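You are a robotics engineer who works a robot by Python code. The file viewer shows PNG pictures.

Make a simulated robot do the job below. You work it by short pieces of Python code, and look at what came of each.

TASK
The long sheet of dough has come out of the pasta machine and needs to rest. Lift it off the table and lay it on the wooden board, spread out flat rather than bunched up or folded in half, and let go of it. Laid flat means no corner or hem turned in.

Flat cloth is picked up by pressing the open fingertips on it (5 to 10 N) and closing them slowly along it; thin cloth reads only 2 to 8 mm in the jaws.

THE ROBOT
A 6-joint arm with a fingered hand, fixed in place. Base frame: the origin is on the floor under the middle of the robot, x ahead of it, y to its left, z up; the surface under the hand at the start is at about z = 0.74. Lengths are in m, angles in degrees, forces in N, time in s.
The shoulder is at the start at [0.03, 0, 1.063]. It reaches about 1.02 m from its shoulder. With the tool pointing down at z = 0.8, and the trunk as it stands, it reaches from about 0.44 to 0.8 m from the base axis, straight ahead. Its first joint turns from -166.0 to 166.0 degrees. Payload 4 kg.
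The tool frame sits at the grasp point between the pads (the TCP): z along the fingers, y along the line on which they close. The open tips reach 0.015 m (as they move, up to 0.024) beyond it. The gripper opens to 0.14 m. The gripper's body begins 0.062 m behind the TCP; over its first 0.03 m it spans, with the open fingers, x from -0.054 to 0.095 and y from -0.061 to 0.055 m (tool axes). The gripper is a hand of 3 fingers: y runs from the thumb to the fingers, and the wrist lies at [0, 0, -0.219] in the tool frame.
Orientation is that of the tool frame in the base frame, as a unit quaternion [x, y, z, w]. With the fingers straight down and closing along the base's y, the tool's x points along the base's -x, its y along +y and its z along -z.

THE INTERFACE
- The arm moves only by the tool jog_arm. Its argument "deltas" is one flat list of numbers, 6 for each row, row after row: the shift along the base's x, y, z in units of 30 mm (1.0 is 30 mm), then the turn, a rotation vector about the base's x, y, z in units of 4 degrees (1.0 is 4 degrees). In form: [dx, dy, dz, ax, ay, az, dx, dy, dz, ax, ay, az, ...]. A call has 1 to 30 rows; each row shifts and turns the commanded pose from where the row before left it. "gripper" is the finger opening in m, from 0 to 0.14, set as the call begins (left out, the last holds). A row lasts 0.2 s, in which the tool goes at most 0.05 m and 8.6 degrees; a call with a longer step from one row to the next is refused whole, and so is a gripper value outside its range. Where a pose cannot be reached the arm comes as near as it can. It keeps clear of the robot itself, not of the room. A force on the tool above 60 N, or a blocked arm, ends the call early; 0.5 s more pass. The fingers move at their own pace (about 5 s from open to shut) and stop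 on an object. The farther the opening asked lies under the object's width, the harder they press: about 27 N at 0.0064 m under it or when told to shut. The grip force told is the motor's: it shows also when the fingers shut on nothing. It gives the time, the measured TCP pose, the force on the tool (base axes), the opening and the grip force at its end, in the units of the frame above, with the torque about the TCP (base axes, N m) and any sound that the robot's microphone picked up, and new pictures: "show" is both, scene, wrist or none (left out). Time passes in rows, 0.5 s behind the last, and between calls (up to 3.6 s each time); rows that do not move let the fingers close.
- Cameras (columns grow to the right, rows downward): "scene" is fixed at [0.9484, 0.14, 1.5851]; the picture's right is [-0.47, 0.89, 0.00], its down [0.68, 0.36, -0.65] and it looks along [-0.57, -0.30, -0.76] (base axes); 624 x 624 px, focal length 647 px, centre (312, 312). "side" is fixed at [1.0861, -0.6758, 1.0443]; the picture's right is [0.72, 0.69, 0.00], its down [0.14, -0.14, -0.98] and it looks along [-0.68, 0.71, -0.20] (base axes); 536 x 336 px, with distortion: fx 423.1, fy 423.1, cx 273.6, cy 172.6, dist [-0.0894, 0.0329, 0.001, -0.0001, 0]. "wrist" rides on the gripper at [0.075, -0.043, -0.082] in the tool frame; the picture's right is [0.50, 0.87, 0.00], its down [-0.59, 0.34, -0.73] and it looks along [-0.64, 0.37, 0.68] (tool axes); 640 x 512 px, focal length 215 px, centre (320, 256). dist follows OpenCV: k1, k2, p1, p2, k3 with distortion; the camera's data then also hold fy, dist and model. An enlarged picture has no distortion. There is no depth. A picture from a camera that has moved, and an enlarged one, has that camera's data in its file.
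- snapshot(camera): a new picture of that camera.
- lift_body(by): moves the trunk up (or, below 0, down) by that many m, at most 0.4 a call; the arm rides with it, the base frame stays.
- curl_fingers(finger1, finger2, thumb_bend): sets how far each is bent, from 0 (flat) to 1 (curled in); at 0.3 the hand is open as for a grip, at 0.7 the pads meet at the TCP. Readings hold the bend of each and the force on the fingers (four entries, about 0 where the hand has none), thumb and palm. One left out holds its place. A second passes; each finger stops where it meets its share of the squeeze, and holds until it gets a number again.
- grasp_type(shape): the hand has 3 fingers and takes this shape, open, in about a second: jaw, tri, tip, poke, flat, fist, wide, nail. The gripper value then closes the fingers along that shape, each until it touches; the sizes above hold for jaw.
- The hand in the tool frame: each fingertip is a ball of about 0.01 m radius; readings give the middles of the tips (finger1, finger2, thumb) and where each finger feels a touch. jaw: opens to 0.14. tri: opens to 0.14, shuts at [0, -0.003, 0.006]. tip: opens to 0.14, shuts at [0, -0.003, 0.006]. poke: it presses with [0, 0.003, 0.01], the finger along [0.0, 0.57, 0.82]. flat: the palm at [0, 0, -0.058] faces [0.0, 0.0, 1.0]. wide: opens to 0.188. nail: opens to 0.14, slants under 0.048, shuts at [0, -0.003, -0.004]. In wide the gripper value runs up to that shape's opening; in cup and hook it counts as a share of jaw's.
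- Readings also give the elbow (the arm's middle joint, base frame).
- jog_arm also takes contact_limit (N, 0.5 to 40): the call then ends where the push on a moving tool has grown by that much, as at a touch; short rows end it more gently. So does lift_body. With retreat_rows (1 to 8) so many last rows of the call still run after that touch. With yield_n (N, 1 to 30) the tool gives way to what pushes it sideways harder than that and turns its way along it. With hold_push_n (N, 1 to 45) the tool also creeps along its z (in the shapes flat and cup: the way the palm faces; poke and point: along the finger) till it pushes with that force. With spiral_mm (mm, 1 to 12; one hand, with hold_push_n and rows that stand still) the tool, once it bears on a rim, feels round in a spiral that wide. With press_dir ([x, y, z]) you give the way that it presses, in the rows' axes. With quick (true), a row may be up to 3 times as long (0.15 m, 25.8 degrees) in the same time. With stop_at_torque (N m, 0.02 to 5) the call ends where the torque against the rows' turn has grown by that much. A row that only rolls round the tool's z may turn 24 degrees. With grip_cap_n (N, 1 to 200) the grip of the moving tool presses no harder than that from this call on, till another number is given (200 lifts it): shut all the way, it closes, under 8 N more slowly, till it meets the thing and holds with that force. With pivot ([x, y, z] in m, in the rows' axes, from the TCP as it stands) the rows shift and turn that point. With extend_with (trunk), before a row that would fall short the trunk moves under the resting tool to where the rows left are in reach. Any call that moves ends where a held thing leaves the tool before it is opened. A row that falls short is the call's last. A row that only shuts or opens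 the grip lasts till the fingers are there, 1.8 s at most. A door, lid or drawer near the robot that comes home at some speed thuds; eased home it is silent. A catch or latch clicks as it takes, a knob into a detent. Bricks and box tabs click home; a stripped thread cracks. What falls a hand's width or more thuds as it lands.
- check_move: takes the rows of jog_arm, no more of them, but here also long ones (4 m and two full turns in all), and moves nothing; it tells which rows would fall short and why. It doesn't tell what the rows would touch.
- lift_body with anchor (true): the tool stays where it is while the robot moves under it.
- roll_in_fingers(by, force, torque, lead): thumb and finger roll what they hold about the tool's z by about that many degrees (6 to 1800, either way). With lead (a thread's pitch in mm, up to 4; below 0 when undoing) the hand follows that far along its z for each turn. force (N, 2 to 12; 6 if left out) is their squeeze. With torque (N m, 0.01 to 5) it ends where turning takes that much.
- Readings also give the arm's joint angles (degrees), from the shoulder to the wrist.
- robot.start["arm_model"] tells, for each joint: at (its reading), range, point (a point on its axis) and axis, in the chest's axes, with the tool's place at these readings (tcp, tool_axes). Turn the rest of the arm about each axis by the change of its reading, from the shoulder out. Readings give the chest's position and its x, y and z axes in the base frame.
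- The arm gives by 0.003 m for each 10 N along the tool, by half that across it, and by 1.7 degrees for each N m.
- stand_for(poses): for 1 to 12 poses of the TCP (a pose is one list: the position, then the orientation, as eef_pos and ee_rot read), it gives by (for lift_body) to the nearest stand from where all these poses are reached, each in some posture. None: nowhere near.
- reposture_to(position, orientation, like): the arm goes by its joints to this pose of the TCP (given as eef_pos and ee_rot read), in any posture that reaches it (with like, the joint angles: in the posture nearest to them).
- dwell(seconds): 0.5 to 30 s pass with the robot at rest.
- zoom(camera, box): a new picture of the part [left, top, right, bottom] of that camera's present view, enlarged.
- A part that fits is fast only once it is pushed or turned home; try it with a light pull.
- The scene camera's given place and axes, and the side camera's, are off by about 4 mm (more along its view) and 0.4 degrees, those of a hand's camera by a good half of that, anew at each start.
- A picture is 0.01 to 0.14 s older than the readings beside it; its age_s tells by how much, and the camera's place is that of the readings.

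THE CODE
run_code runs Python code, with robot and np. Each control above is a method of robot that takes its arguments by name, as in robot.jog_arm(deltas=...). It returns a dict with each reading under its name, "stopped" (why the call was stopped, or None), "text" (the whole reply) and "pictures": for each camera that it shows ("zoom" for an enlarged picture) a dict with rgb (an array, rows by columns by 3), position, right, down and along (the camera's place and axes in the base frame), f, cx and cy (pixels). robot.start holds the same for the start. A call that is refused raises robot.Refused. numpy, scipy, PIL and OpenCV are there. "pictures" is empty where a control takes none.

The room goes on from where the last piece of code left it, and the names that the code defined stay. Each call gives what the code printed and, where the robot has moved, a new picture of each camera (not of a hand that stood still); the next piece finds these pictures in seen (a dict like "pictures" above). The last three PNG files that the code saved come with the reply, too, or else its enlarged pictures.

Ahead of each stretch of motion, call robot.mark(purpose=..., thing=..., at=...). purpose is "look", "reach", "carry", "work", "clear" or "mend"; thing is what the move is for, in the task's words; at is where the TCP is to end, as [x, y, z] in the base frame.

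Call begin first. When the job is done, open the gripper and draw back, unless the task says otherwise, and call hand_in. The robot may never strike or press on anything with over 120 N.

Request:
begin()

```text
The code runs in /workdir/runs/start0.
time_s: 0.0
eef_pos: [0.4255, 0.0764, 1.0919]
ee_rot: [0.0, 1.0, 0.0, -0.001]
wrist_force: [0.5, 1.6, 0.2]
wrist_torque: [0.02, 0.01, -0.01]
width: 0.1401
gripper_force: 0.0
shape: jaw
bend: [0.3, 0.3, 0.3]
finger forces: [0.0, 0.1, 0.0, 0.1, 0.0, 0.0]
fingertips: [[0.0704, 0.04, 0.0056], [-0.0695, 0.0404, 0.0051], [-0.0001, -0.0795, 0.0064]]
joint angles: [-11.1, -2.1, 0.0, 109.9, 0.0, 90.0, -78.9]
elbow: [0.0157, -0.0044, 1.4269]
trunk travel left (down, up): [-0.062, 0.528]
chest position: [-0.0005, -0.0, 1.0615]
chest axes: [[1.0, 0.0, -0.0001], [0.0, 1.0, -0.0001], [0.0001, 0.0001, 1.0]]
at 0 s; pictures: scene, wrist, side
```

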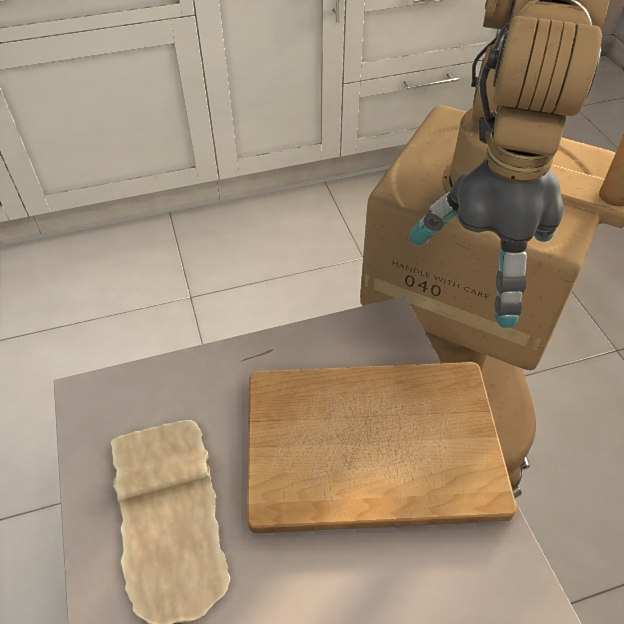

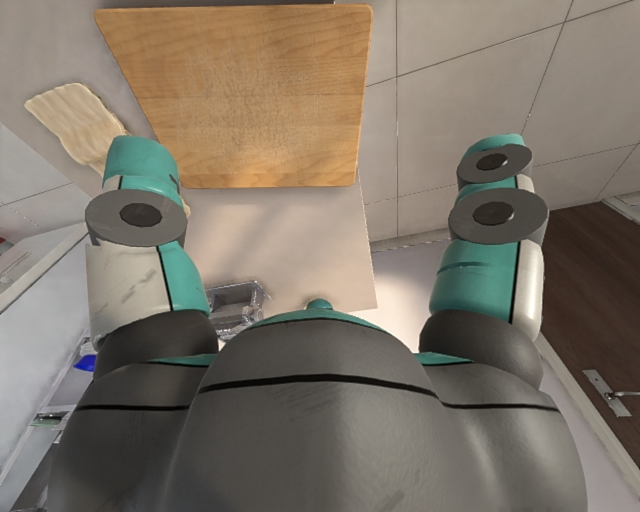

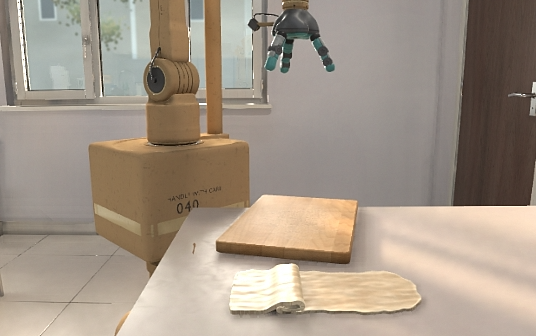

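```python
print(robot.start.keys())
print(robot.start['arm_model'])
for k,v in robot.start['pictures'].items():
    print(k,{a:b for a,b in v.items() if a!='rgb'})
z1=robot.zoom(camera='scene',box=[70,404,290,624])
z2=robot.zoom(camera='side',box=[215,230,435,336])
z3=robot.zoom(camera='side',box=[225,250,325,325])
```

```text
dict_keys(['stopped', 'text', 'time_s', 'eef_pos', 'ee_rot', 'wrist_force', 'wrist_torque', 'width', 'gripper_force', 'shape', 'bend', 'finger forces', 'fingertips', 'joint angles', 'elbow', 'trunk travel left (down, up)', 'chest position', 'chest axes', 'pictures', 'arm_model'])
{'at': [-11.06, -2.11, 0.0, 109.9, 0.0, 90.0, -78.93], 'range': [[-164.0, 164.0], [-52.0, 84.0], [0.0, 0.0], [28.0, 167.0], [-164.0, 164.0], [-115.0, 115.0], [-172.0, 172.0]], 'point': [[0.0299, -0.0001, -0.1654], [0.0299, -0.0001, 0.0003], [0.0259, -0.0009, 0.1094], [0.0166, -0.0027, 0.364], [0.3267, 0.058, 0.2497], [0.4249, 0.0771, 0.2497], [0.4249, 0.0771, 0.1847]], 'axis': [[0.0001, 0.0001, -1.0], [0.0, 0.0, 0.0], [0.0, 0.0, 0.0], [0.0, 0.0, 0.0], [0.9814, 0.1919, 0.0001], [-0.1919, 0.9814, 0.0], [0.0001, 0.0, -1.0]], 'slides': [False, False, False, False, False, False, False], 'tcp': [0.4249, 0.0772, 0.0306], 'tool_axes': [[-1.0, 0.0001, -0.0001], [0.0001, 1.0, 0.0], [0.0001, 0.0, -1.0]]}
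scene {'position': array([0.9484, 0.14  , 1.5851]), 'right': array([-0.465 ,  0.8853,  0.    ]), 'down': array([ 0.6765,  0.3553, -0.6451]), 'along': array([-0.5711, -0.3   , -0.7641]), 'f': 647.3, 'cx': 312.0, 'cy': 312.0, 'age_s': 0.031}
wrist {'position': array([0.3496, 0.0348, 1.1756]), 'right': array([-0.5006,  0.8657,  0.0011]), 'down': array([0.5877, 0.339 , 0.7346]), 'along': array([ 0.6356,  0.3684, -0.6785]), 'f': 215.1, 'cx': 320.0, 'cy': 256.0, 'age_s': 0.033}
side {'position': array([ 1.0861, -0.6758,  1.0443]), 'right': array([0.7202, 0.6937, 0.    ]), 'down': array([ 0.1359, -0.1411, -0.9806]), 'along': array([-0.6803,  0.7063, -0.196 ]), 'f': 423.1, 'cx': 273.6, 'cy': 172.6, 'fy': 423.1, 'dist': array([-0.0894,  0.0329,  0.001 , -0.0001,  0.    ]), 'model': 'radial', 'age_s': 0.024}
at 0 s; pictures: 002_zoom.png, 003_zoom.png, 004_zoom.png
```

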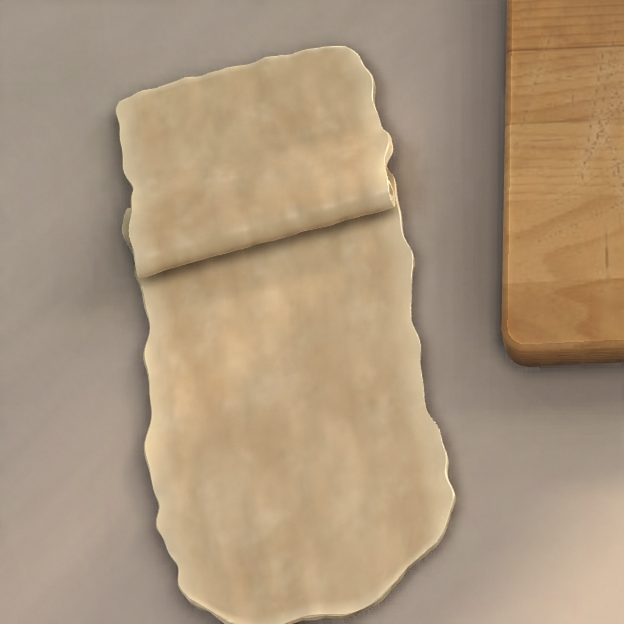

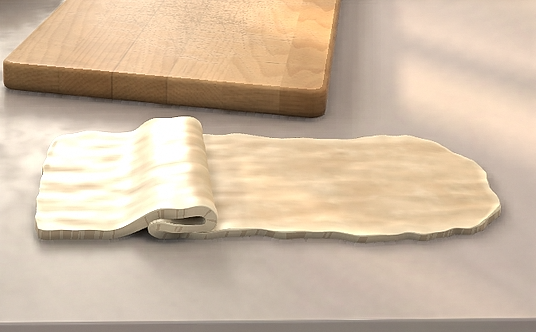

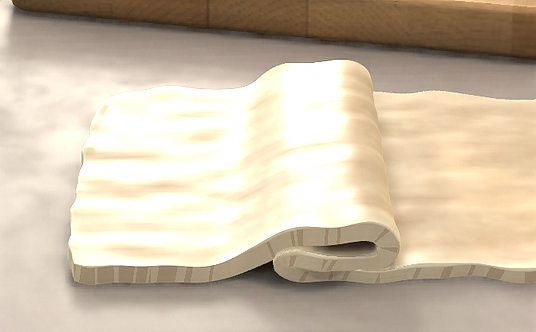

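```python
import cv2
from PIL import Image
from scipy.spatial.transform import Rotation as R
P0=robot.start['pictures']
def ray(c,u,v):
    x=(u-c['cx'])/c['f']; y=(v-c['cy'])/c.get('fy',c['f'])
    if c.get('dist') is not None:
        K=np.array([[c['f'],0,c['cx']],[0,c.get('fy',c['f']),c['cy']],[0,0,1.]])
        x,y=cv2.undistortPoints(np.array([[[u,v]]],float),K,np.array(c['dist']))[0,0]
    d=np.array(c['along'])+x*np.array(c['right'])+y*np.array(c['down'])
    return np.array(c['position']),d/np.linalg.norm(d)
def onz(c,u,v,z):
    p,d=ray(c,u,v); return p+d*(z-p[2])/d[2]
def proj(c,X):
    X=np.atleast_2d(X)-np.array(c['position'])
    Xc=np.stack([X@c['right'],X@c['down'],X@c['along']],1)
    K=np.array([[c['f'],0,c['cx']],[0,c.get('fy',c['f']),c['cy']],[0,0,1.]])
    d=np.array(c['dist']) if c.get('dist') is not None else np.zeros(5)
    return cv2.projectPoints(Xc,np.zeros(3),np.zeros(3),K,d)[0][:,0]
def tri(*obs):
    A=np.zeros((3,3));b=np.zeros(3);rs=[]
    for c,u,v in obs:
        p,d=ray(c,u,v);M=np.eye(3)-np.outer(d,d);A+=M;b+=M@p;rs.append((p,M))
    X=np.linalg.solve(A,b)
    return X,[round(float(np.linalg.norm(M@(X-p))),4) for p,M in rs]
def ortho(c,z,xr=(0.25,1.0),yr=(-0.55,0.25),s=1000):
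    # picture: right = +y, down = +x
    xs=np.arange(xr[0],xr[1],1/s);ys=np.arange(yr[0],yr[1],1/s)
    Y,X=np.meshgrid(ys,xs)
    W=np.stack([X.ravel(),Y.ravel(),np.full(X.size,z)],1)
    uv=proj(c,W).astype(np.float32)
    uv[(W-c['position'])@c['along']<=0.01]=-1
    return cv2.remap(np.ascontiguousarray(c['rgb']),uv[:,0].reshape(X.shape),uv[:,1].reshape(X.shape),cv2.INTER_LINEAR)
np.set_printoptions(precision=4,suppress=True)
Z1=z1['pictures']['zoom'];Z2=z2['pictures']['zoom'];Z3=z3['pictures']['zoom']
print('sq corner near side',tri((Z1,117,104),(Z3,74,265)))
print('sq corner far',tri((Z1,352,48),(Z3,110,93)))
print('fold near',tri((Z1,140,277),(Z3,398,238)))
print('fold far',tri((Z1,394,206),(Z3,372,75)))
zb=robot.zoom(camera='scene',box=[235,300,535,600])['pictures']['zoom']
zs=robot.zoom(camera='side',box=[200,180,380,280])['pictures']['zoom']
Image.fromarray(zb['rgb']).save('zb.png');Image.fromarray(zs['rgb']).save('zs.png')
Image.fromarray(ortho(P0['scene'],0.745)).save('o.png')
```

```text
sq corner near side (array([ 0.6736, -0.3343,  0.7442]), [0.0008, 0.0008])
sq corner far (array([ 0.5908, -0.2454,  0.7469]), [0.0003, 0.0003])
fold near (array([ 0.7447, -0.2608,  0.7518]), [0.0015, 0.0015])
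fold far (array([ 0.6587, -0.1734,  0.7529]), [0.0018, 0.0018])
at 0 s; pictures: zb.png, zs.png, o.png
```

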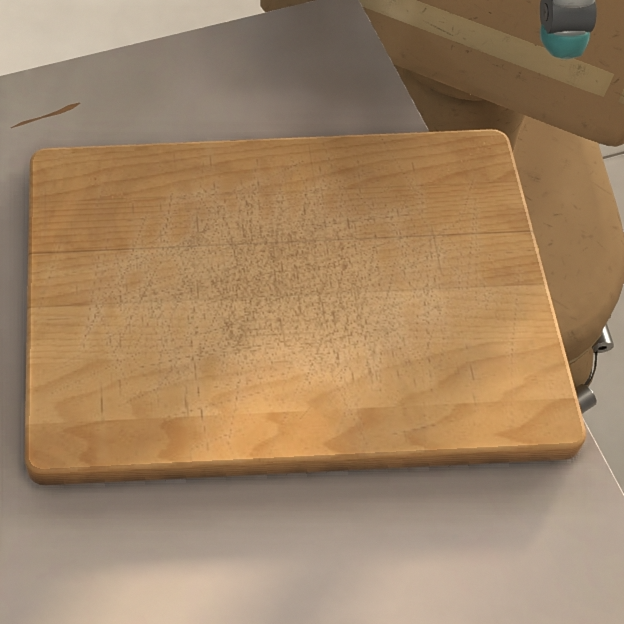

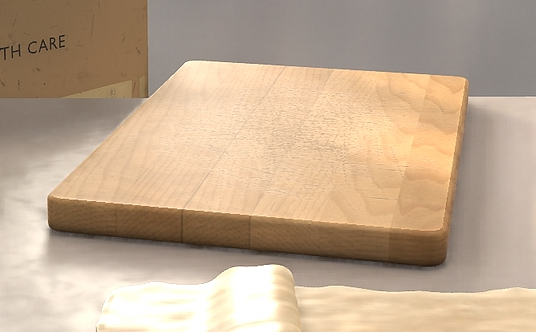

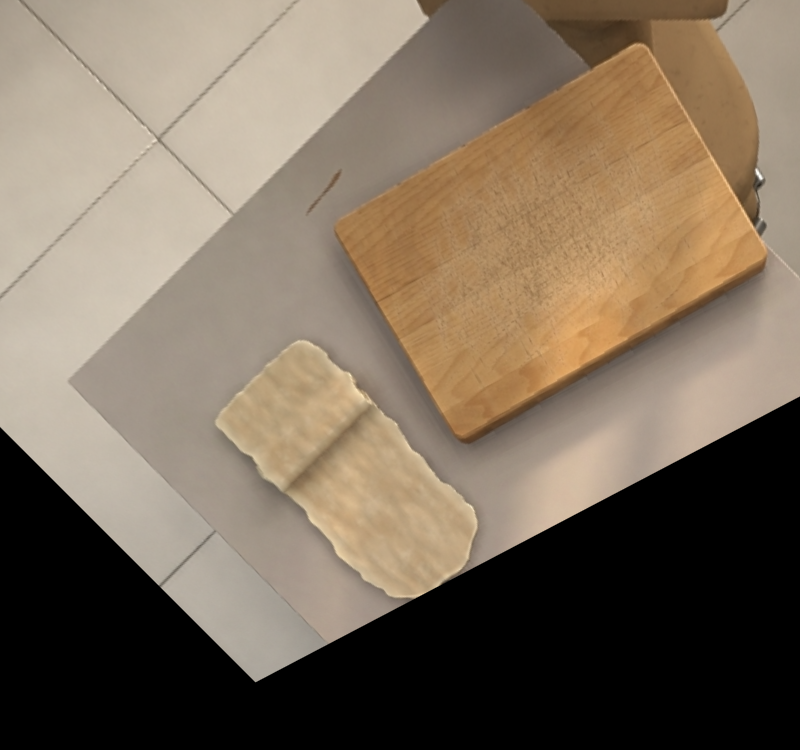

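```python
B=[tri((zb,30,149),(zs,46,194)),tri((zb,509,129),(zs,187,60)),tri((zb,587,443),(zs,468,77)),tri((zb,26,470),(zs,447,234))]
for b in B: print(b)
Bc=np.array([b[0] for b in B])
print([np.linalg.norm(Bc[i]-Bc[(i+1)%4]) for i in range(4)],Bc.mean(0))
for i in range(4):
    d=Bc[(i+1)%4]-Bc[i];print(np.degrees(np.arctan2(d[1],d[0])))
print(proj(P0['wrist'],Bc))
# sheet outline
outl=[(117,104),(230,68),(345,46),(375,85),(392,170),(412,270),(424,390),(455,495),(440,540),(380,600),(300,618),(230,622),(180,585),(146,450),(146,320),(126,220)]
O=np.array([onz(Z1,u,v,0.745) for u,v in outl])
a=np.radians(45.5);es=np.array([np.cos(a),np.sin(a),0]);ws=np.array([-np.sin(a),np.cos(a),0])
S0=(O[0]+O[2])/2
print(S0)
for o in O: print(o,round((o-S0)@es,4),round((o-S0)@ws,4))
# near-edge profile in the vertical plane of the near edge
def onplane(c,u,v,p0,n):
    p,d=ray(c,u,v);return p+d*((p0-p)@n)/(d@n)
for uv in [(74,265),(74,282),(210,266),(210,281),(290,228),(370,222),(400,245),(385,266),(330,256),(290,252),(274,262),(300,281),(450,263),(450,277)]:
    X=onplane(Z3,*uv,S0-0.061*ws,ws);print(uv,round((X-S0)@es,4),round(X[2],4))
for uv in [(499,205),(487,172),(420,137),(470,227)]:
    X=onz(Z2,*uv,0.745);print(uv,X,round((X-S0)@es,4),round((X-S0)@ws,4))
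zh=robot.zoom(camera='side',box=[235,0,355,85])
zh2=robot.zoom(camera='scene',box=[390,140,590,340])
zw=robot.zoom(camera='wrist',box=[0,60,320,360])
```

```text
(array([ 0.4868, -0.2112,  0.7656]), [0.0001, 0.0001])
(array([0.303 , 0.0962, 0.764 ]), [0.0004, 0.0004])
(array([0.5192, 0.2181, 0.7662]), [0.0025, 0.0025])
(array([ 0.6992, -0.0856,  0.764 ]), [0.004, 0.004])
[np.float64(0.3581216009481362), np.float64(0.24814613497564092), np.float64(0.35306650488129765), np.float64(0.24675192191796652)] [0.502  0.0044 0.765 ]
120.87239170839294
29.421863982368944
-59.34080295810727
-149.41097482212695
[[ 99.1494  18.0508]
 [380.0429  11.9618]
 [354.8155 190.0293]
 [188.3834 191.1832]]
[ 0.6317 -0.2924  0.745 ]
[ 0.6731 -0.3344  0.745 ] -0.001 -0.0589
[ 0.6291 -0.2959  0.745 ] -0.0043 -0.0005
[ 0.5904 -0.2504  0.745 ] 0.001 0.0589
[ 0.6024 -0.2235  0.745 ] 0.0286 0.0693
[ 0.6384 -0.189   0.745 ] 0.0785 0.0677
[ 0.678  -0.1513  0.745 ] 0.1331 0.066
[ 0.7243 -0.1143  0.745 ] 0.1919 0.0588
[ 0.7575 -0.0765  0.745 ] 0.2422 0.0617
[ 0.7768 -0.072   0.745 ] 0.2589 0.0511
[ 0.8095 -0.0814  0.745 ] 0.2751 0.0211
[ 0.8314 -0.1076  0.745 ] 0.2718 -0.0129
[ 0.8466 -0.1331  0.745 ] 0.2642 -0.0415
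[ 0.8446 -0.1612  0.745 ] 0.2428 -0.0598
[ 0.8056 -0.2105  0.745 ] 0.1803 -0.0666
[ 0.7573 -0.2489  0.745 ] 0.1191 -0.059
[ 0.7215 -0.2896  0.745 ] 0.065 -0.0621
(74, 265) 0.0003 0.7447
(74, 282) 0.0002 0.7388
(210, 266) 0.0433 0.7437
(210, 281) 0.0432 0.7385
(290, 228) 0.0686 0.7564
(370, 222) 0.0938 0.7581
(400, 245) 0.1035 0.75
(385, 266) 0.0988 0.7428
(330, 256) 0.0813 0.7466
(290, 252) 0.0686 0.7481
(274, 262) 0.0635 0.7448
(300, 281) 0.0718 0.738
(450, 263) 0.1195 0.7435
(450, 277) 0.1196 0.7387
(499, 205) [ 0.8535 -0.125   0.745 ] 0.2749 -0.0408
(487, 172) [ 0.8289 -0.0891  0.745 ] 0.2833 0.0019
(420, 137) [ 0.7717 -0.0712  0.745 ] 0.2559 0.0552
(470, 227) [ 0.8529 -0.1612  0.745 ] 0.2486 -0.0657
at 0 s; pictures: 007_zoom.png, 008_zoom.png, 009_zoom.png
```

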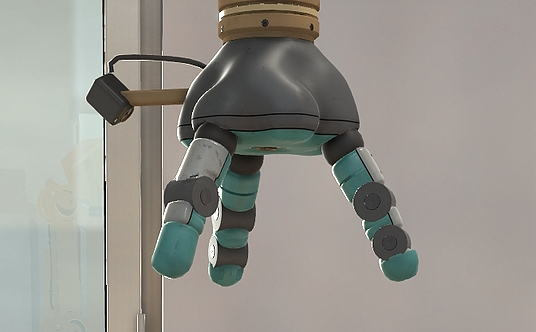

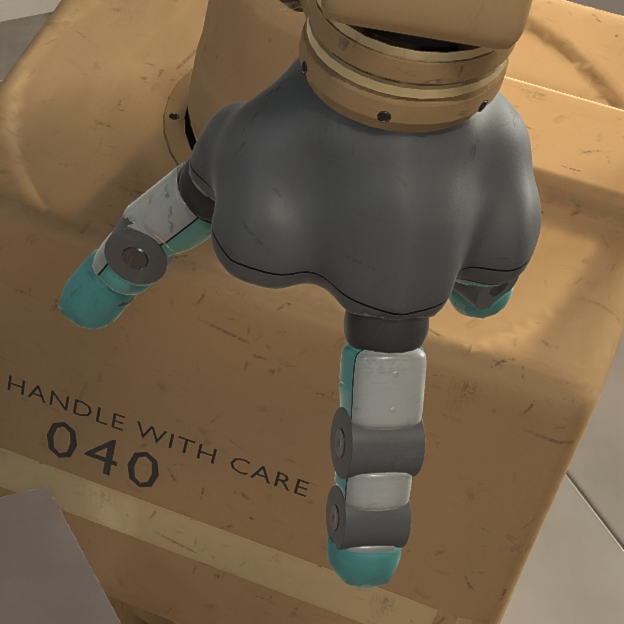

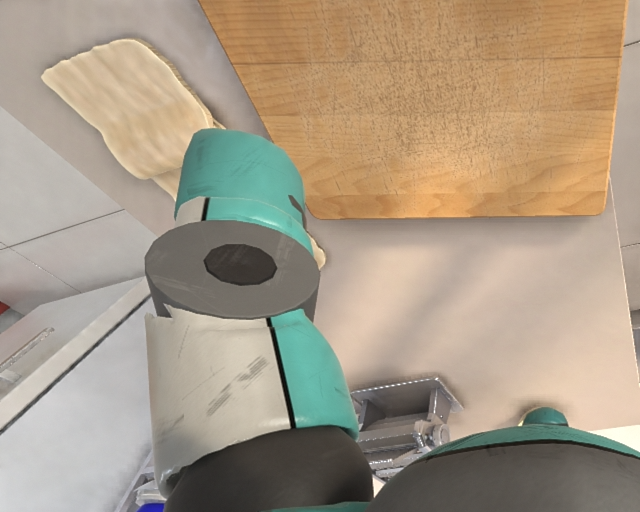

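```python
import time,shutil,os
print(os.cpu_count(), shutil.which('gcc'), shutil.which('cc'))
def Rdown(ydeg):
    # fingers straight down, tool y (thumb->fingers) pointing at azimuth ydeg
    a=np.radians(ydeg);y=np.array([np.cos(a),np.sin(a),0]);z=np.array([0,0,-1.]);x=np.cross(y,z)
    return R.from_matrix(np.stack([x,y,z],1))
def row(p0,r0,p1,r1):
    return list((np.array(p1)-p0)/0.03)+list(np.degrees((r1*r0.inv()).as_rotvec())/4)
p0=np.array(robot.start['eef_pos']);r0=R.from_quat(robot.start['ee_rot'])
for name,y0 in (('thumb outside',45.5),('fingers outside',225.5)):
    W=[(p0,r0),(S0+0.03*es+[0,0,0.08],Rdown(y0)),(S0+0.03*es+[0,0,0.02],Rdown(y0)),(S0+0.10*es+[0,0,0.25],Rdown(y0)),(S0+0.10*es+[0,0,0.40],Rdown(y0)),
       (np.array([0.41,0.16,1.14]),Rdown(y0+75)),(np.array([0.43,0.125,1.05]),Rdown(y0+75)),(np.array([0.575,-0.12,0.79]),Rdown(y0+75))]
    d=sum([row(*W[i],*W[i+1]) for i in range(len(W)-1)],[])
    print(name,robot.check_move(deltas=[float(x) for x in d])['text'])
z4=robot.zoom(camera='side',box=[250,275,340,331])
z5=robot.zoom(camera='scene',box=[105,405,225,525])
```

```text
2 None None
thumb outside every row is in reach
fingertips at the last pose, as now bent (base frame): [[0.494, -0.12, 0.785], [0.615, -0.049, 0.785], [0.615, -0.188, 0.785]]
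fingers outside would fall short: row 1, 2, 3, 4, 5, 6, 7 (row 1: joint 6 at its end (1 is at the shoulder); short by 0.235 m and 64.0 degrees; another posture of the arm reaches the last pose; with extend_with the robot looks for a place from which the rows are in reach)
fingertips at the last pose, as now bent (base frame): [[0.655, -0.118, 0.785], [0.535, -0.189, 0.785], [0.534, -0.05, 0.785]]
at 0 s; pictures: scene, wrist, side, 012_zoom.png, 013_zoom.png
```

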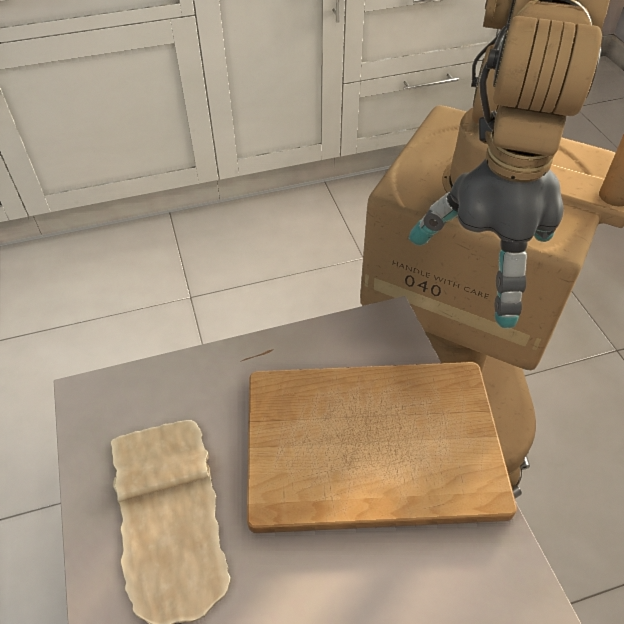

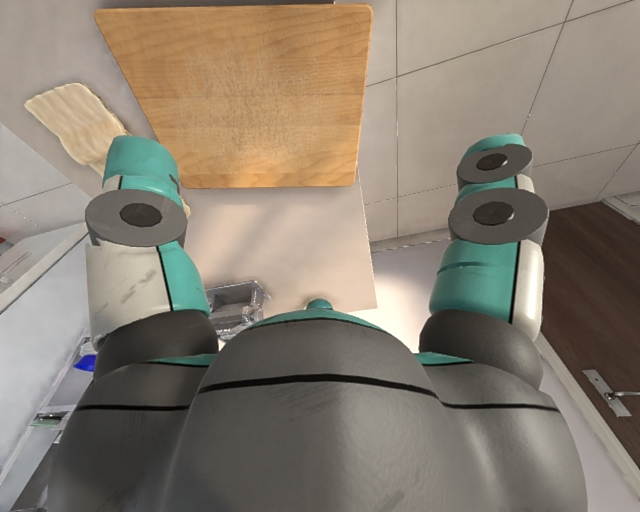

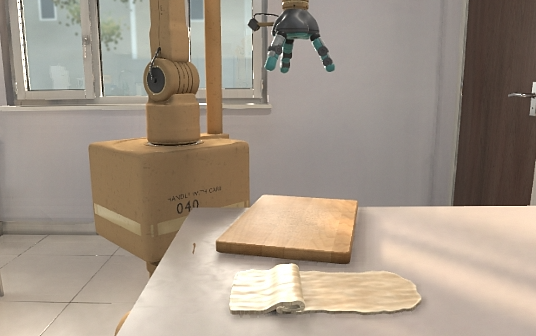

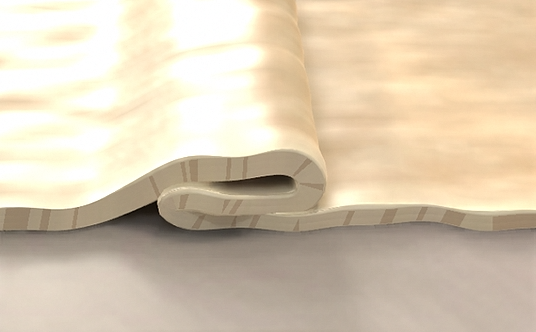

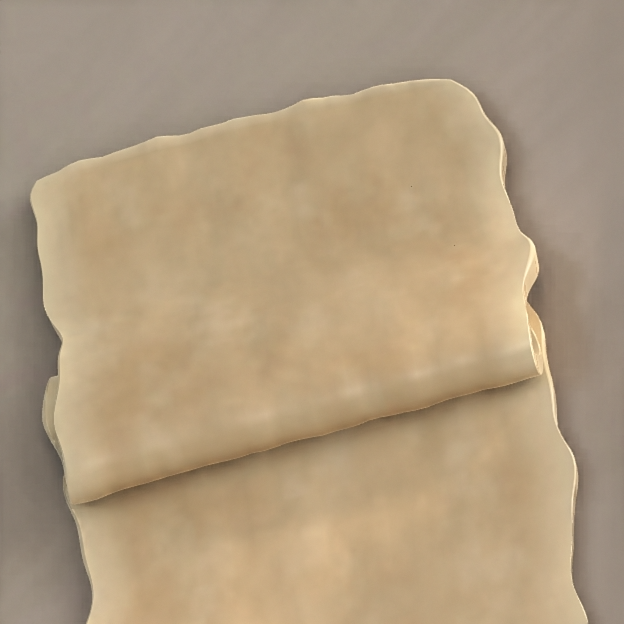

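```python
import scipy.sparse as sp
class Cl:
    def __init__(s,Lg=0.011,shear=0.3,mu=0.6,h=0.0075,L=0.21,W=0.12):
        s.nu=int(round(L/h))+1;s.nv=int(round(W/h))+1;s.h=h;s.mu=mu
        U,V=np.meshgrid(np.arange(s.nu)*h,np.arange(s.nv)*h-W/2,indexing='ij')
        s.uv=np.stack([U.ravel(),V.ravel()],1);n=s.n=len(s.uv)
        s.x=np.c_[s.uv,np.random.RandomState(0).rand(n)*2e-4];s.v=np.zeros((n,3))
        I=s.I=np.arange(n).reshape(s.nu,s.nv)
        E=[(I[:-1],I[1:],1),(I[:,:-1],I[:,1:],1),(I[:-1,:-1],I[1:,1:],shear),(I[1:,:-1],I[:-1,1:],shear)]
        a=np.concatenate([e[0].ravel() for e in E]);b=np.concatenate([e[1].ravel() for e in E])
        s.k=np.concatenate([np.full(e[0].size,e[2]) for e in E])*120.
        m=len(a);s.D=sp.csr_matrix((np.r_[-np.ones(m),np.ones(m)],(np.r_[np.arange(m),np.arange(m)],np.r_[a,b])),(m,n));s.DT=s.D.T.tocsr()
        s.l0=np.linalg.norm(s.D@s.uv,axis=1)
        def op(ids,w):
            m=ids[0].size
            return sp.csr_matrix((np.concatenate([np.full(m,c) for c in w]),(np.tile(np.arange(m),len(w)),np.concatenate([i.ravel() for i in ids]))),(m,n))
        A=op([I[:-2],I[1:-1],I[2:]],[1.,-2,1]);Bm=op([I[:,:-2],I[:,1:-1],I[:,2:]],[1.,-2,1]);C=op([I[:-1,:-1],I[1:,1:],I[1:,:-1],I[:-1,1:]],[1.,1,-1,-1])
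        s.K=((A.T@A+Bm.T@Bm+1.5*C.T@C)*9.81*Lg**3/h**2).tocsr();s.m=h*h;s.dt=3.3e-4
        s.pin=np.zeros(0,int);s.tips=None
    def near(s,u,v): return int(np.argmin(np.linalg.norm(s.uv-[u,v],axis=1)))
    def run(s,T,fn,up=None):
        N=int(T/s.dt);dt=s.dt
        M=200;tab=[fn(i/M) for i in range(M+1)]
        for i in range(N):
            q=(i+1)/N*M;j=min(int(q),M-1);w=q-j
            tips=tab[j][0]*(1-w)+tab[j+1][0]*w;ax=tab[j][1]
            d=s.D@s.x;l=np.sqrt((d*d).sum(1))
            f=-s.DT@(d*(s.k*(1-s.l0/l))[:,None])-s.K@(s.x+0.004*s.v)
            s.v+=f*(dt/s.m);s.v[:,2]-=9.81*dt;s.v*=1-6*dt
            if up is not None and i<N*0.25: s.v[up,2]+=40*dt
            x=s.x+s.v*dt
            for t,a in zip(tips,ax):
                r=x-t;r-=np.outer(np.clip(r@a,0,0.05),a);dd=np.sqrt((r*r).sum(1));c=dd<0.0115
                if c.any(): x[c]+=r[c]*((0.0115-dd[c])/dd[c])[:,None]
            c=x[:,2]<0
            if c.any():
                pen=-x[c,2];tt=x[c,:2]-s.x[c,:2];tl=np.sqrt((tt*tt).sum(1))+1e-15
                x[c,:2]-=tt*np.minimum(1,s.mu*pen/tl)[:,None];x[c,2]=0
            if len(s.pin): x[s.pin]=tab[j][2]*(1-w)+tab[j+1][2]*w
            s.v=(x-s.x)/dt;s.x=x
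        s.tips=tips
    def draw(s,c,view,sz=260,sc=1300):
        az,el=np.radians(view);f=-np.array([np.cos(el)*np.cos(az),np.cos(el)*np.sin(az),np.sin(el)]);r=np.array([-np.sin(az),np.cos(az),0]);dn=np.cross(f,r)
        im=np.full((sz,sz,3),120,np.uint8);I=s.I
        Q=np.stack([I[:-1,:-1].ravel(),I[1:,:-1].ravel(),I[1:,1:].ravel(),I[:-1,1:].ravel()],1)
        X=s.x-c;P=np.stack([X@r,X@dn],1)*sc+sz/2
        it=[((X[q]@f).mean(),0,q) for q in Q]+[((t-c)@f,1,t-c) for t in s.tips]
        for _,k,q in sorted(it,key=lambda a:-a[0]):
            if k: cv2.circle(im,(int(q@r*sc+sz/2),int(q@dn*sc+sz/2)),int(0.01*sc),(40,170,160),-1);continue
            nn=np.cross(X[q[2]]-X[q[0]],X[q[3]]-X[q[1]]);nn/=np.linalg.norm(nn)+1e-12;b=0.5+0.5*abs(nn@f)
            col=np.array([250,230,180]) if nn@f<0 else np.array([240,110,100])
            cv2.fillConvexPoly(im,P[q].astype(np.int32),tuple(int(v) for v in col*b));cv2.polylines(im,[P[q].astype(np.int32)],True,(90,80,60),1)
        return im
    def flipped(s):
        X=s.x.reshape(s.nu,s.nv,3);nn=np.cross(X[1:,1:]-X[:-1,:-1],X[:-1,1:]-X[1:,:-1]);return int((nn[...,2]<0).sum())
sm=lambda t:t*t*(3-2*t)
def trial(mode,sc,r0,tilt=0,back=0.0,hrel=0.002,**kw):
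    c=Cl(**kw);sg=1 if mode!='thumb_out' else -1
    dirs=sg*np.array([[1,0,0],[-.5,.866,0],[-.5,-.866,0.]]);ax=dirs*0.35+[0,0,1];ax/=np.linalg.norm(ax,axis=1)[:,None]
    C=np.array([sc,0,0.0115]);r1=0.0135
    on=[i for i in range(3) if (C+dirs[i]*r0)[0]>-0.001]
    c.pin=np.array([c.near(*(C+dirs[i]*r0)[:2]) for i in on]);x0=c.x[c.pin].copy();x0[:,2]=0
    upi=np.where(np.linalg.norm(c.uv-[max(sc,0.02),0],axis=1)<0.016)[0]
    if len(on)==1: upi=np.where(abs(c.uv[:,0]-0.02)<0.005)[0]
    low=np.array([[0,0,0 if i in on else -0.003] for i in range(3)])
    c.run(1.0,lambda t:(C+dirs*(r0+(r1-r0)*t)+low,ax,x0+dirs[on]*(r1-r0)*t),up=upi)
    ims=[c.draw(C+[0.03,0,0],(-130,30))]
    T=C+dirs*r1;pp=[(T[i]+T[(i+1)%3])/2 for i in range(3)]
    dmin=np.min([np.linalg.norm(c.x-p,axis=1) for p in pp],0);c.pin=np.where(dmin<0.0055)[0];loc=c.x[c.pin]-C
    def pose(p,ang,r=r1):
        Rm=R.from_euler('y',ang,degrees=True).as_matrix();return (p+(dirs*r)@Rm.T,ax@Rm.T,p+loc@Rm.T)
    H=0.11;top=C+[0.06,0,H]
    c.run(1.2,lambda t:pose(C+(top-C)*sm(t),0));c.run(0.3,lambda t:pose(top,0))
    ims.append(c.draw(top+[0.02,0,-0.05],(-130,15)))
    tail=c.x[c.I[-1,c.nv//2],0]-0.21
    end=np.array([tail+sc+back,0,0.0115+hrel+0.013*np.sin(np.radians(tilt))])
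    def lay(t):
        t=sm(t);p=top+(end-top)*t;p[0]=top[0]+(end[0]-top[0])*(1-(1-t)**1.6);return pose(p,tilt*min(1,t*1.5))
    c.run(1.5,lay)
    ims.append(c.draw(end+[0.03,0,0],(-130,30)))
    npin=len(c.pin);c.pin=np.zeros(0,int)
    c.run(1.0,lambda t:pose(end+[0,0,(r0-r1)*t*np.sin(np.radians(tilt))],tilt,r1+(r0-r1)*t));c.run(0.8,lambda t:pose(end+[0,0,0.06*t+(r0-r1)*np.sin(np.radians(tilt))],tilt,r0))
    ims+=[c.draw(end+[0.03,0,0],(-130,30)),c.draw(end+[0.03,0,0],(-90,-85))]
    print(mode,sc,r0,tilt,kw,'pins',npin,'tail',round(tail,3),'flipped',c.flipped(),'maxz',round(c.x[:,2].max(),4))
    return np.hstack(ims)
t=time.time()
im=np.vstack([trial('thumb_out',0.041,0.035),trial('fing_out',0.0235,0.035),trial('fing_out',0.008,0.04)])
Image.fromarray(im).save('sim.png');print(time.time()-t)
```

```text
thumb_out 0.041 0.035 0 {} pins 10 tail -0.004 flipped 103 maxz 0.0285
fing_out 0.0235 0.035 0 {} pins 11 tail -0.038 flipped 40 maxz 0.0215
fing_out 0.008 0.04 0 {} pins 6 tail -0.022 flipped 6 maxz 0.015
14.174668073654175
at 0 s; pictures: sim.png
```

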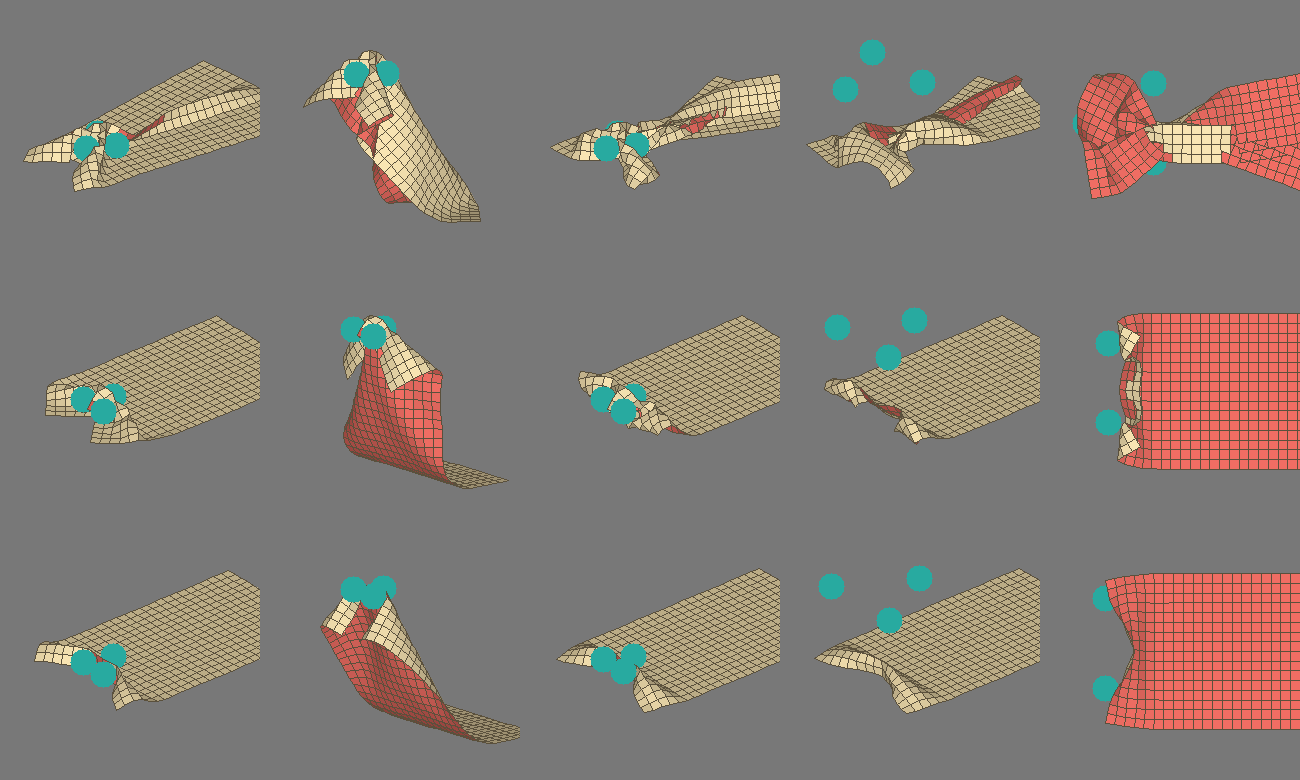

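```python
t=time.time()
im=np.vstack([trial('fing_out',0.008,0.04,tilt=35),trial('fing_out',0.008,0.04,tilt=50),trial('fing_out',0.008,0.04,tilt=35,hrel=0.015),trial('fing_out',0.008,0.04,tilt=0,hrel=0.015)])
Image.fromarray(im).save('sim.png')
im=np.vstack([trial('fing_out',0.021,0.035,tilt=35),trial('fing_out',0.021,0.035,tilt=50),trial('fing_out',0.021,0.035,tilt=35,hrel=0.015),trial('fing_out',0.018,0.03,tilt=45,hrel=0.01)])
Image.fromarray(im).save('sim2.png');print(time.time()-t)
```

```text
fing_out 0.008 0.04 35 {} pins 6 tail -0.022 flipped 0 maxz 0.0148
fing_out 0.008 0.04 50 {} pins 6 tail -0.022 flipped 0 maxz 0.0148
fing_out 0.008 0.04 35 {} pins 6 tail -0.022 flipped 0 maxz 0.0
fing_out 0.008 0.04 0 {} pins 6 tail -0.022 flipped 4 maxz 0.0149
fing_out 0.021 0.035 35 {} pins 7 tail -0.035 flipped 26 maxz 0.0138
fing_out 0.021 0.035 50 {} pins 7 tail -0.035 flipped 48 maxz 0.0
fing_out 0.021 0.035 35 {} pins 7 tail -0.035 flipped 48 maxz 0.0
fing_out 0.018 0.03 45 {} pins 9 tail -0.036 flipped 30 maxz 0.0129
36.55767750740051
at 0 s; pictures: sim.png, sim2.png
```

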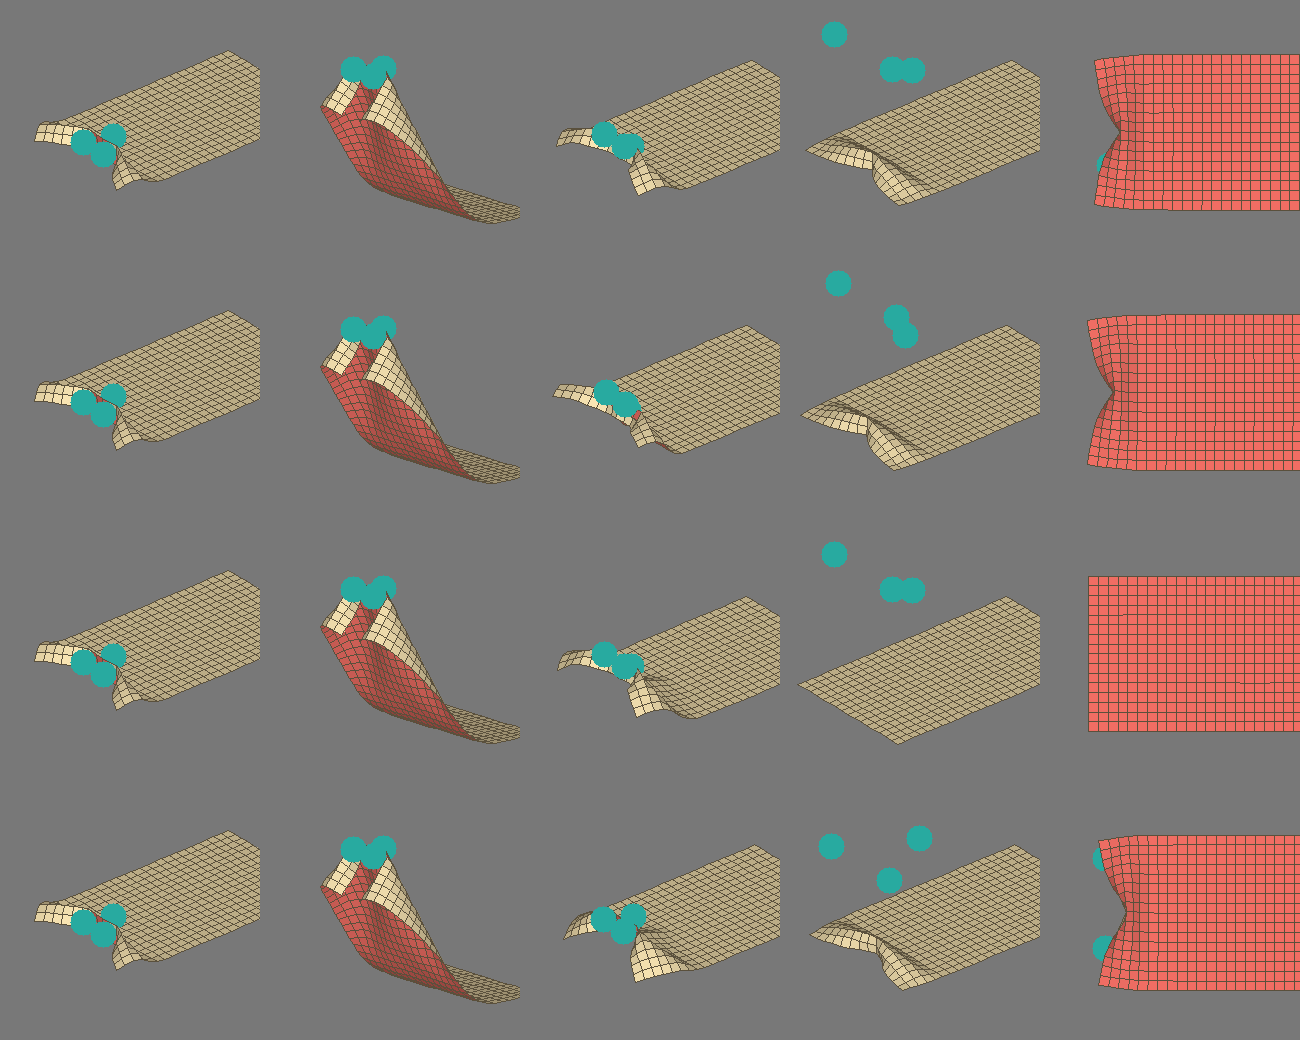

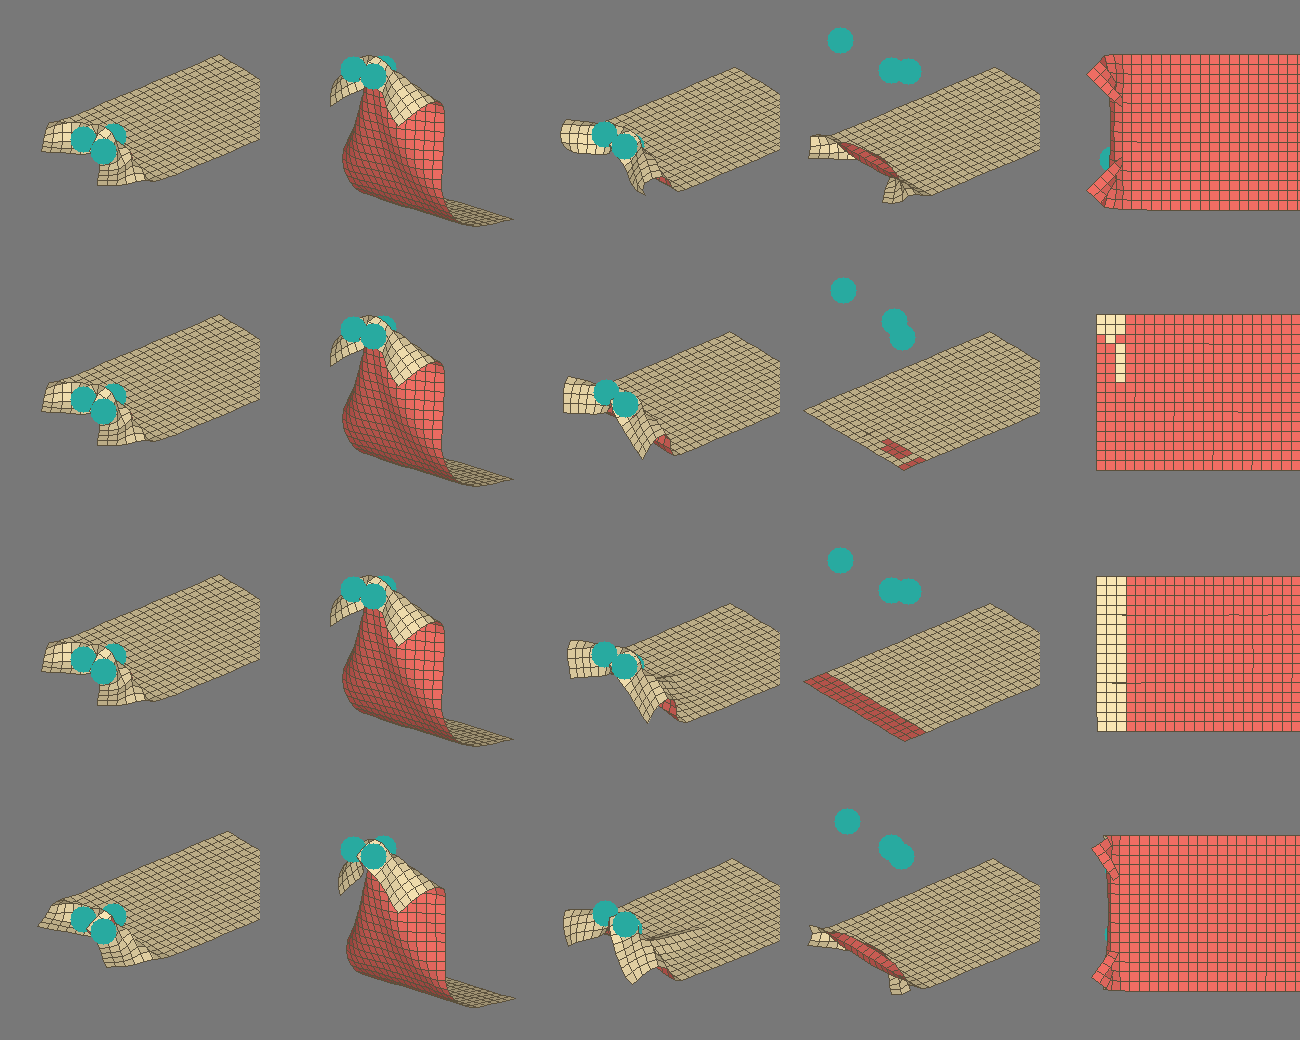

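```python
Z5=z5['pictures']['zoom']
E=np.array([onz(Z5,u,v,0.745) for u,v in [(40,178),(85,159),(160,137),(240,119),(305,99),(380,88),(445,80)]])
print(np.c_[(E-S0)@es,(E-S0)@ws])
ez=np.array([0,0,1.])
def Rt(az,tilt):
    # tool y at azimuth az; tilt>0: fingers point toward tool y's azimuth (hand leans back over the thumb)
    a=np.radians(az);f=np.array([np.cos(a),np.sin(a),0])
    return R.from_rotvec(np.cross(-ez,f)*np.radians(tilt))*Rdown(az)
cmd=[p0.copy(),r0]
def rows(poses):
    d=[];p,r=cmd
    for q,s in poses:
        d+=row(p,r,q,s);p,r=np.array(q),s
    A=np.array(d).reshape(-1,6)
    return [float(x) for x in d],np.linalg.norm(A[:,:3],axis=1).max()*0.03,np.linalg.norm(A[:,3:],axis=1).max()*4
def brief(r):
    for k in ['stopped','time_s','eef_pos','wrist_force','width','gripper_force','finger forces','fingertips']: print(k,r.get(k))
    print('tips base',tipsb(r).tolist())
def tipsb(r): return np.round(np.array(r['eef_pos'])+R.from_quat(r['ee_rot']).apply(np.array(r['fingertips'])),4)
def go(poses,**kw):
    d,a,b=rows(poses);assert a<=0.0499 and b<=8.55,(a,b)
    r=robot.jog_arm(deltas=d,**kw)
    if r['stopped'] or 'hold_push_n' in kw: cmd[:]=[np.array(r['eef_pos']),R.from_quat(r['ee_rot'])]
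    else: cmd[:]=[np.array(poses[-1][0]),poses[-1][1]]
    return r
def trap(n,k=3):
    v=np.minimum(1,np.minimum((np.arange(n)+1)/(k+0.),(n-np.arange(n))/(k+0.)));return np.cumsum(v)/v.sum()
G=S0+0.003*es+0.002*ws;G[2]=0.785
az0=225.5-360
ts=trap(30,3)
poses=[]
for t in ts:
    p=p0+(G-p0)*(1-(1-t)**1.5);p[2]=p0[2]+(G[2]-p0[2])*sm(t**1.3)
    poses.append((p,Rt(90+(az0-90)*t,-3*t)))
d,a,b=rows(poses);print(a,b)
ck=robot.check_move(deltas=d);print(ck['text'])
if 'every row is in reach' in ck['text']:
    robot.mark(purpose='reach',thing='sheet of dough',at=[float(G[0]),float(G[1]),0.765])
    r=go(poses,gripper=0.055);print(r['text']);print(tipsb(r))
```

```text
[[-0.0027 -0.0567]
 [-0.0049 -0.0439]
 [-0.0055 -0.0228]
 [-0.0044 -0.0004]
 [-0.0052  0.0182]
 [-0.0023  0.0392]
 [ 0.0008  0.0574]]
0.023290311147163907 8.018571818945457
every row is in reach
fingertips at the last pose, as now bent (base frame): [[0.654, -0.365, 0.778], [0.554, -0.267, 0.778], [0.688, -0.231, 0.784]]
time_s: 6.4
eef_pos: [0.6328, -0.2879, 0.7847]
ee_rot: [0.924, -0.381, 0.008, -0.024]
wrist_force: [-0.1, 0.1, 0.4]
wrist_torque: [-0.03, 0.01, -0.01]
width: 0.055
gripper_force: 0.1
shape: jaw
bend: [0.54, 0.54, 0.55]
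finger forces: [0.1, 0.0, 0.0, 0.1, 0.0, 0.0]
fingertips: [[0.0328, 0.0188, 0.0048], [-0.0324, 0.0179, 0.0042], [0.0003, -0.0386, 0.006]]
joint angles: [26.5, 61.8, 0.0, 133.2, 2.8, 89.4, 108.2]
elbow: [0.3175, -0.1434, 1.2355]
joints allow a turn about the tool's z of: [60.0, -280.0]
trunk travel left (down, up): [-0.062, 0.528]
chest position: [-0.0003, -0.0002, 1.0615]
chest axes: [[1.0, 0.0, -0.0003], [0.0, 1.0, 0.0001], [0.0003, -0.0001, 1.0]]
[[ 0.643  -0.3242  0.7788]
 [ 0.5974 -0.2776  0.7797]
 [ 0.6604 -0.2605  0.7807]]
at 6 s; pictures: scene, wrist, side
```

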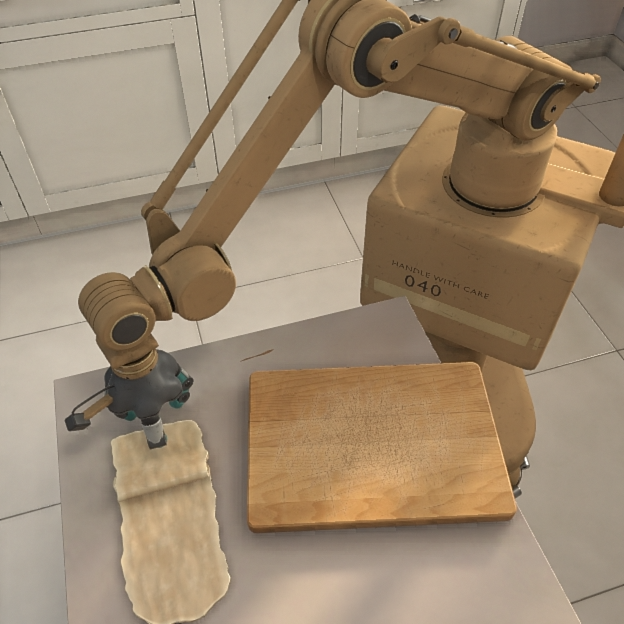

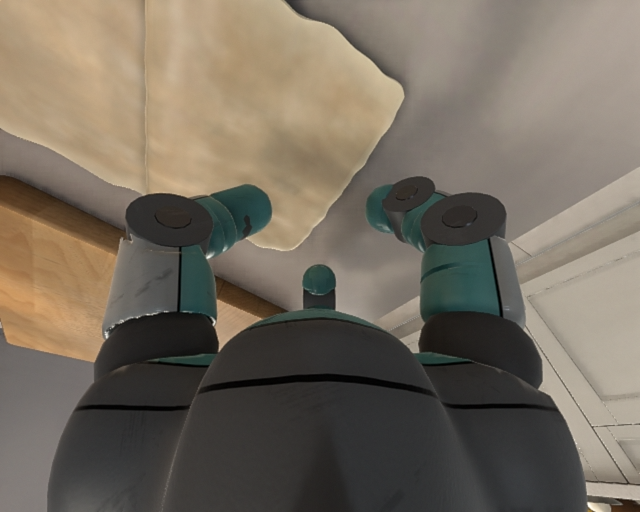

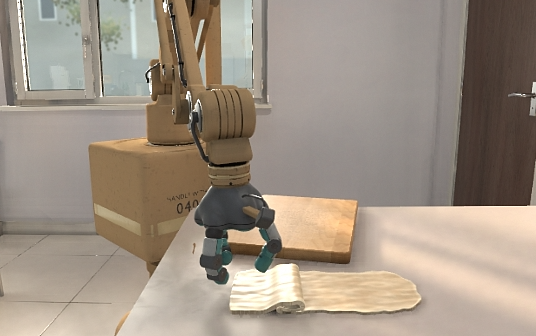

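```python
zw=robot.zoom(camera='wrist',box=[170,40,490,296])['pictures']['zoom']
zs=robot.zoom(camera='side',box=[185,230,325,320])['pictures']['zoom']
W=seen['wrist']
for z in (0.743,0.745):
    E=np.array([onz(W,u,v,z) for u,v in [(403,90),(392,125),(365,162),(335,203),(318,225),(296,248)]])
    print(np.c_[(E-S0)@es,(E-S0)@ws].T)
T=tipsb(r);print(np.c_[(T-S0)@es,(T-S0)@ws])
print(proj(zs,T),proj(zw,T))
```

```text
[[ 0.0035 -0.0022 -0.0022 -0.0022 -0.0016  0.0022]
 [-0.0737 -0.0604 -0.0383 -0.0062  0.0161  0.0465]]
[[ 0.0041 -0.0016 -0.0015 -0.0015 -0.0009  0.0028]
 [-0.0737 -0.0606 -0.0389 -0.0073  0.0147  0.0446]]
[[-0.0148 -0.0303]
 [-0.0135  0.0349]
 [ 0.0429  0.0019]]
[[145.2031 174.6221]
 [162.3269 106.619 ]
 [291.7367 134.4196]] [[423.1844 355.6086]
 [293.7422 486.0396]
 [163.8753 350.6502]]
at 6 s; pictures: 018_zoom.png, 019_zoom.png
```

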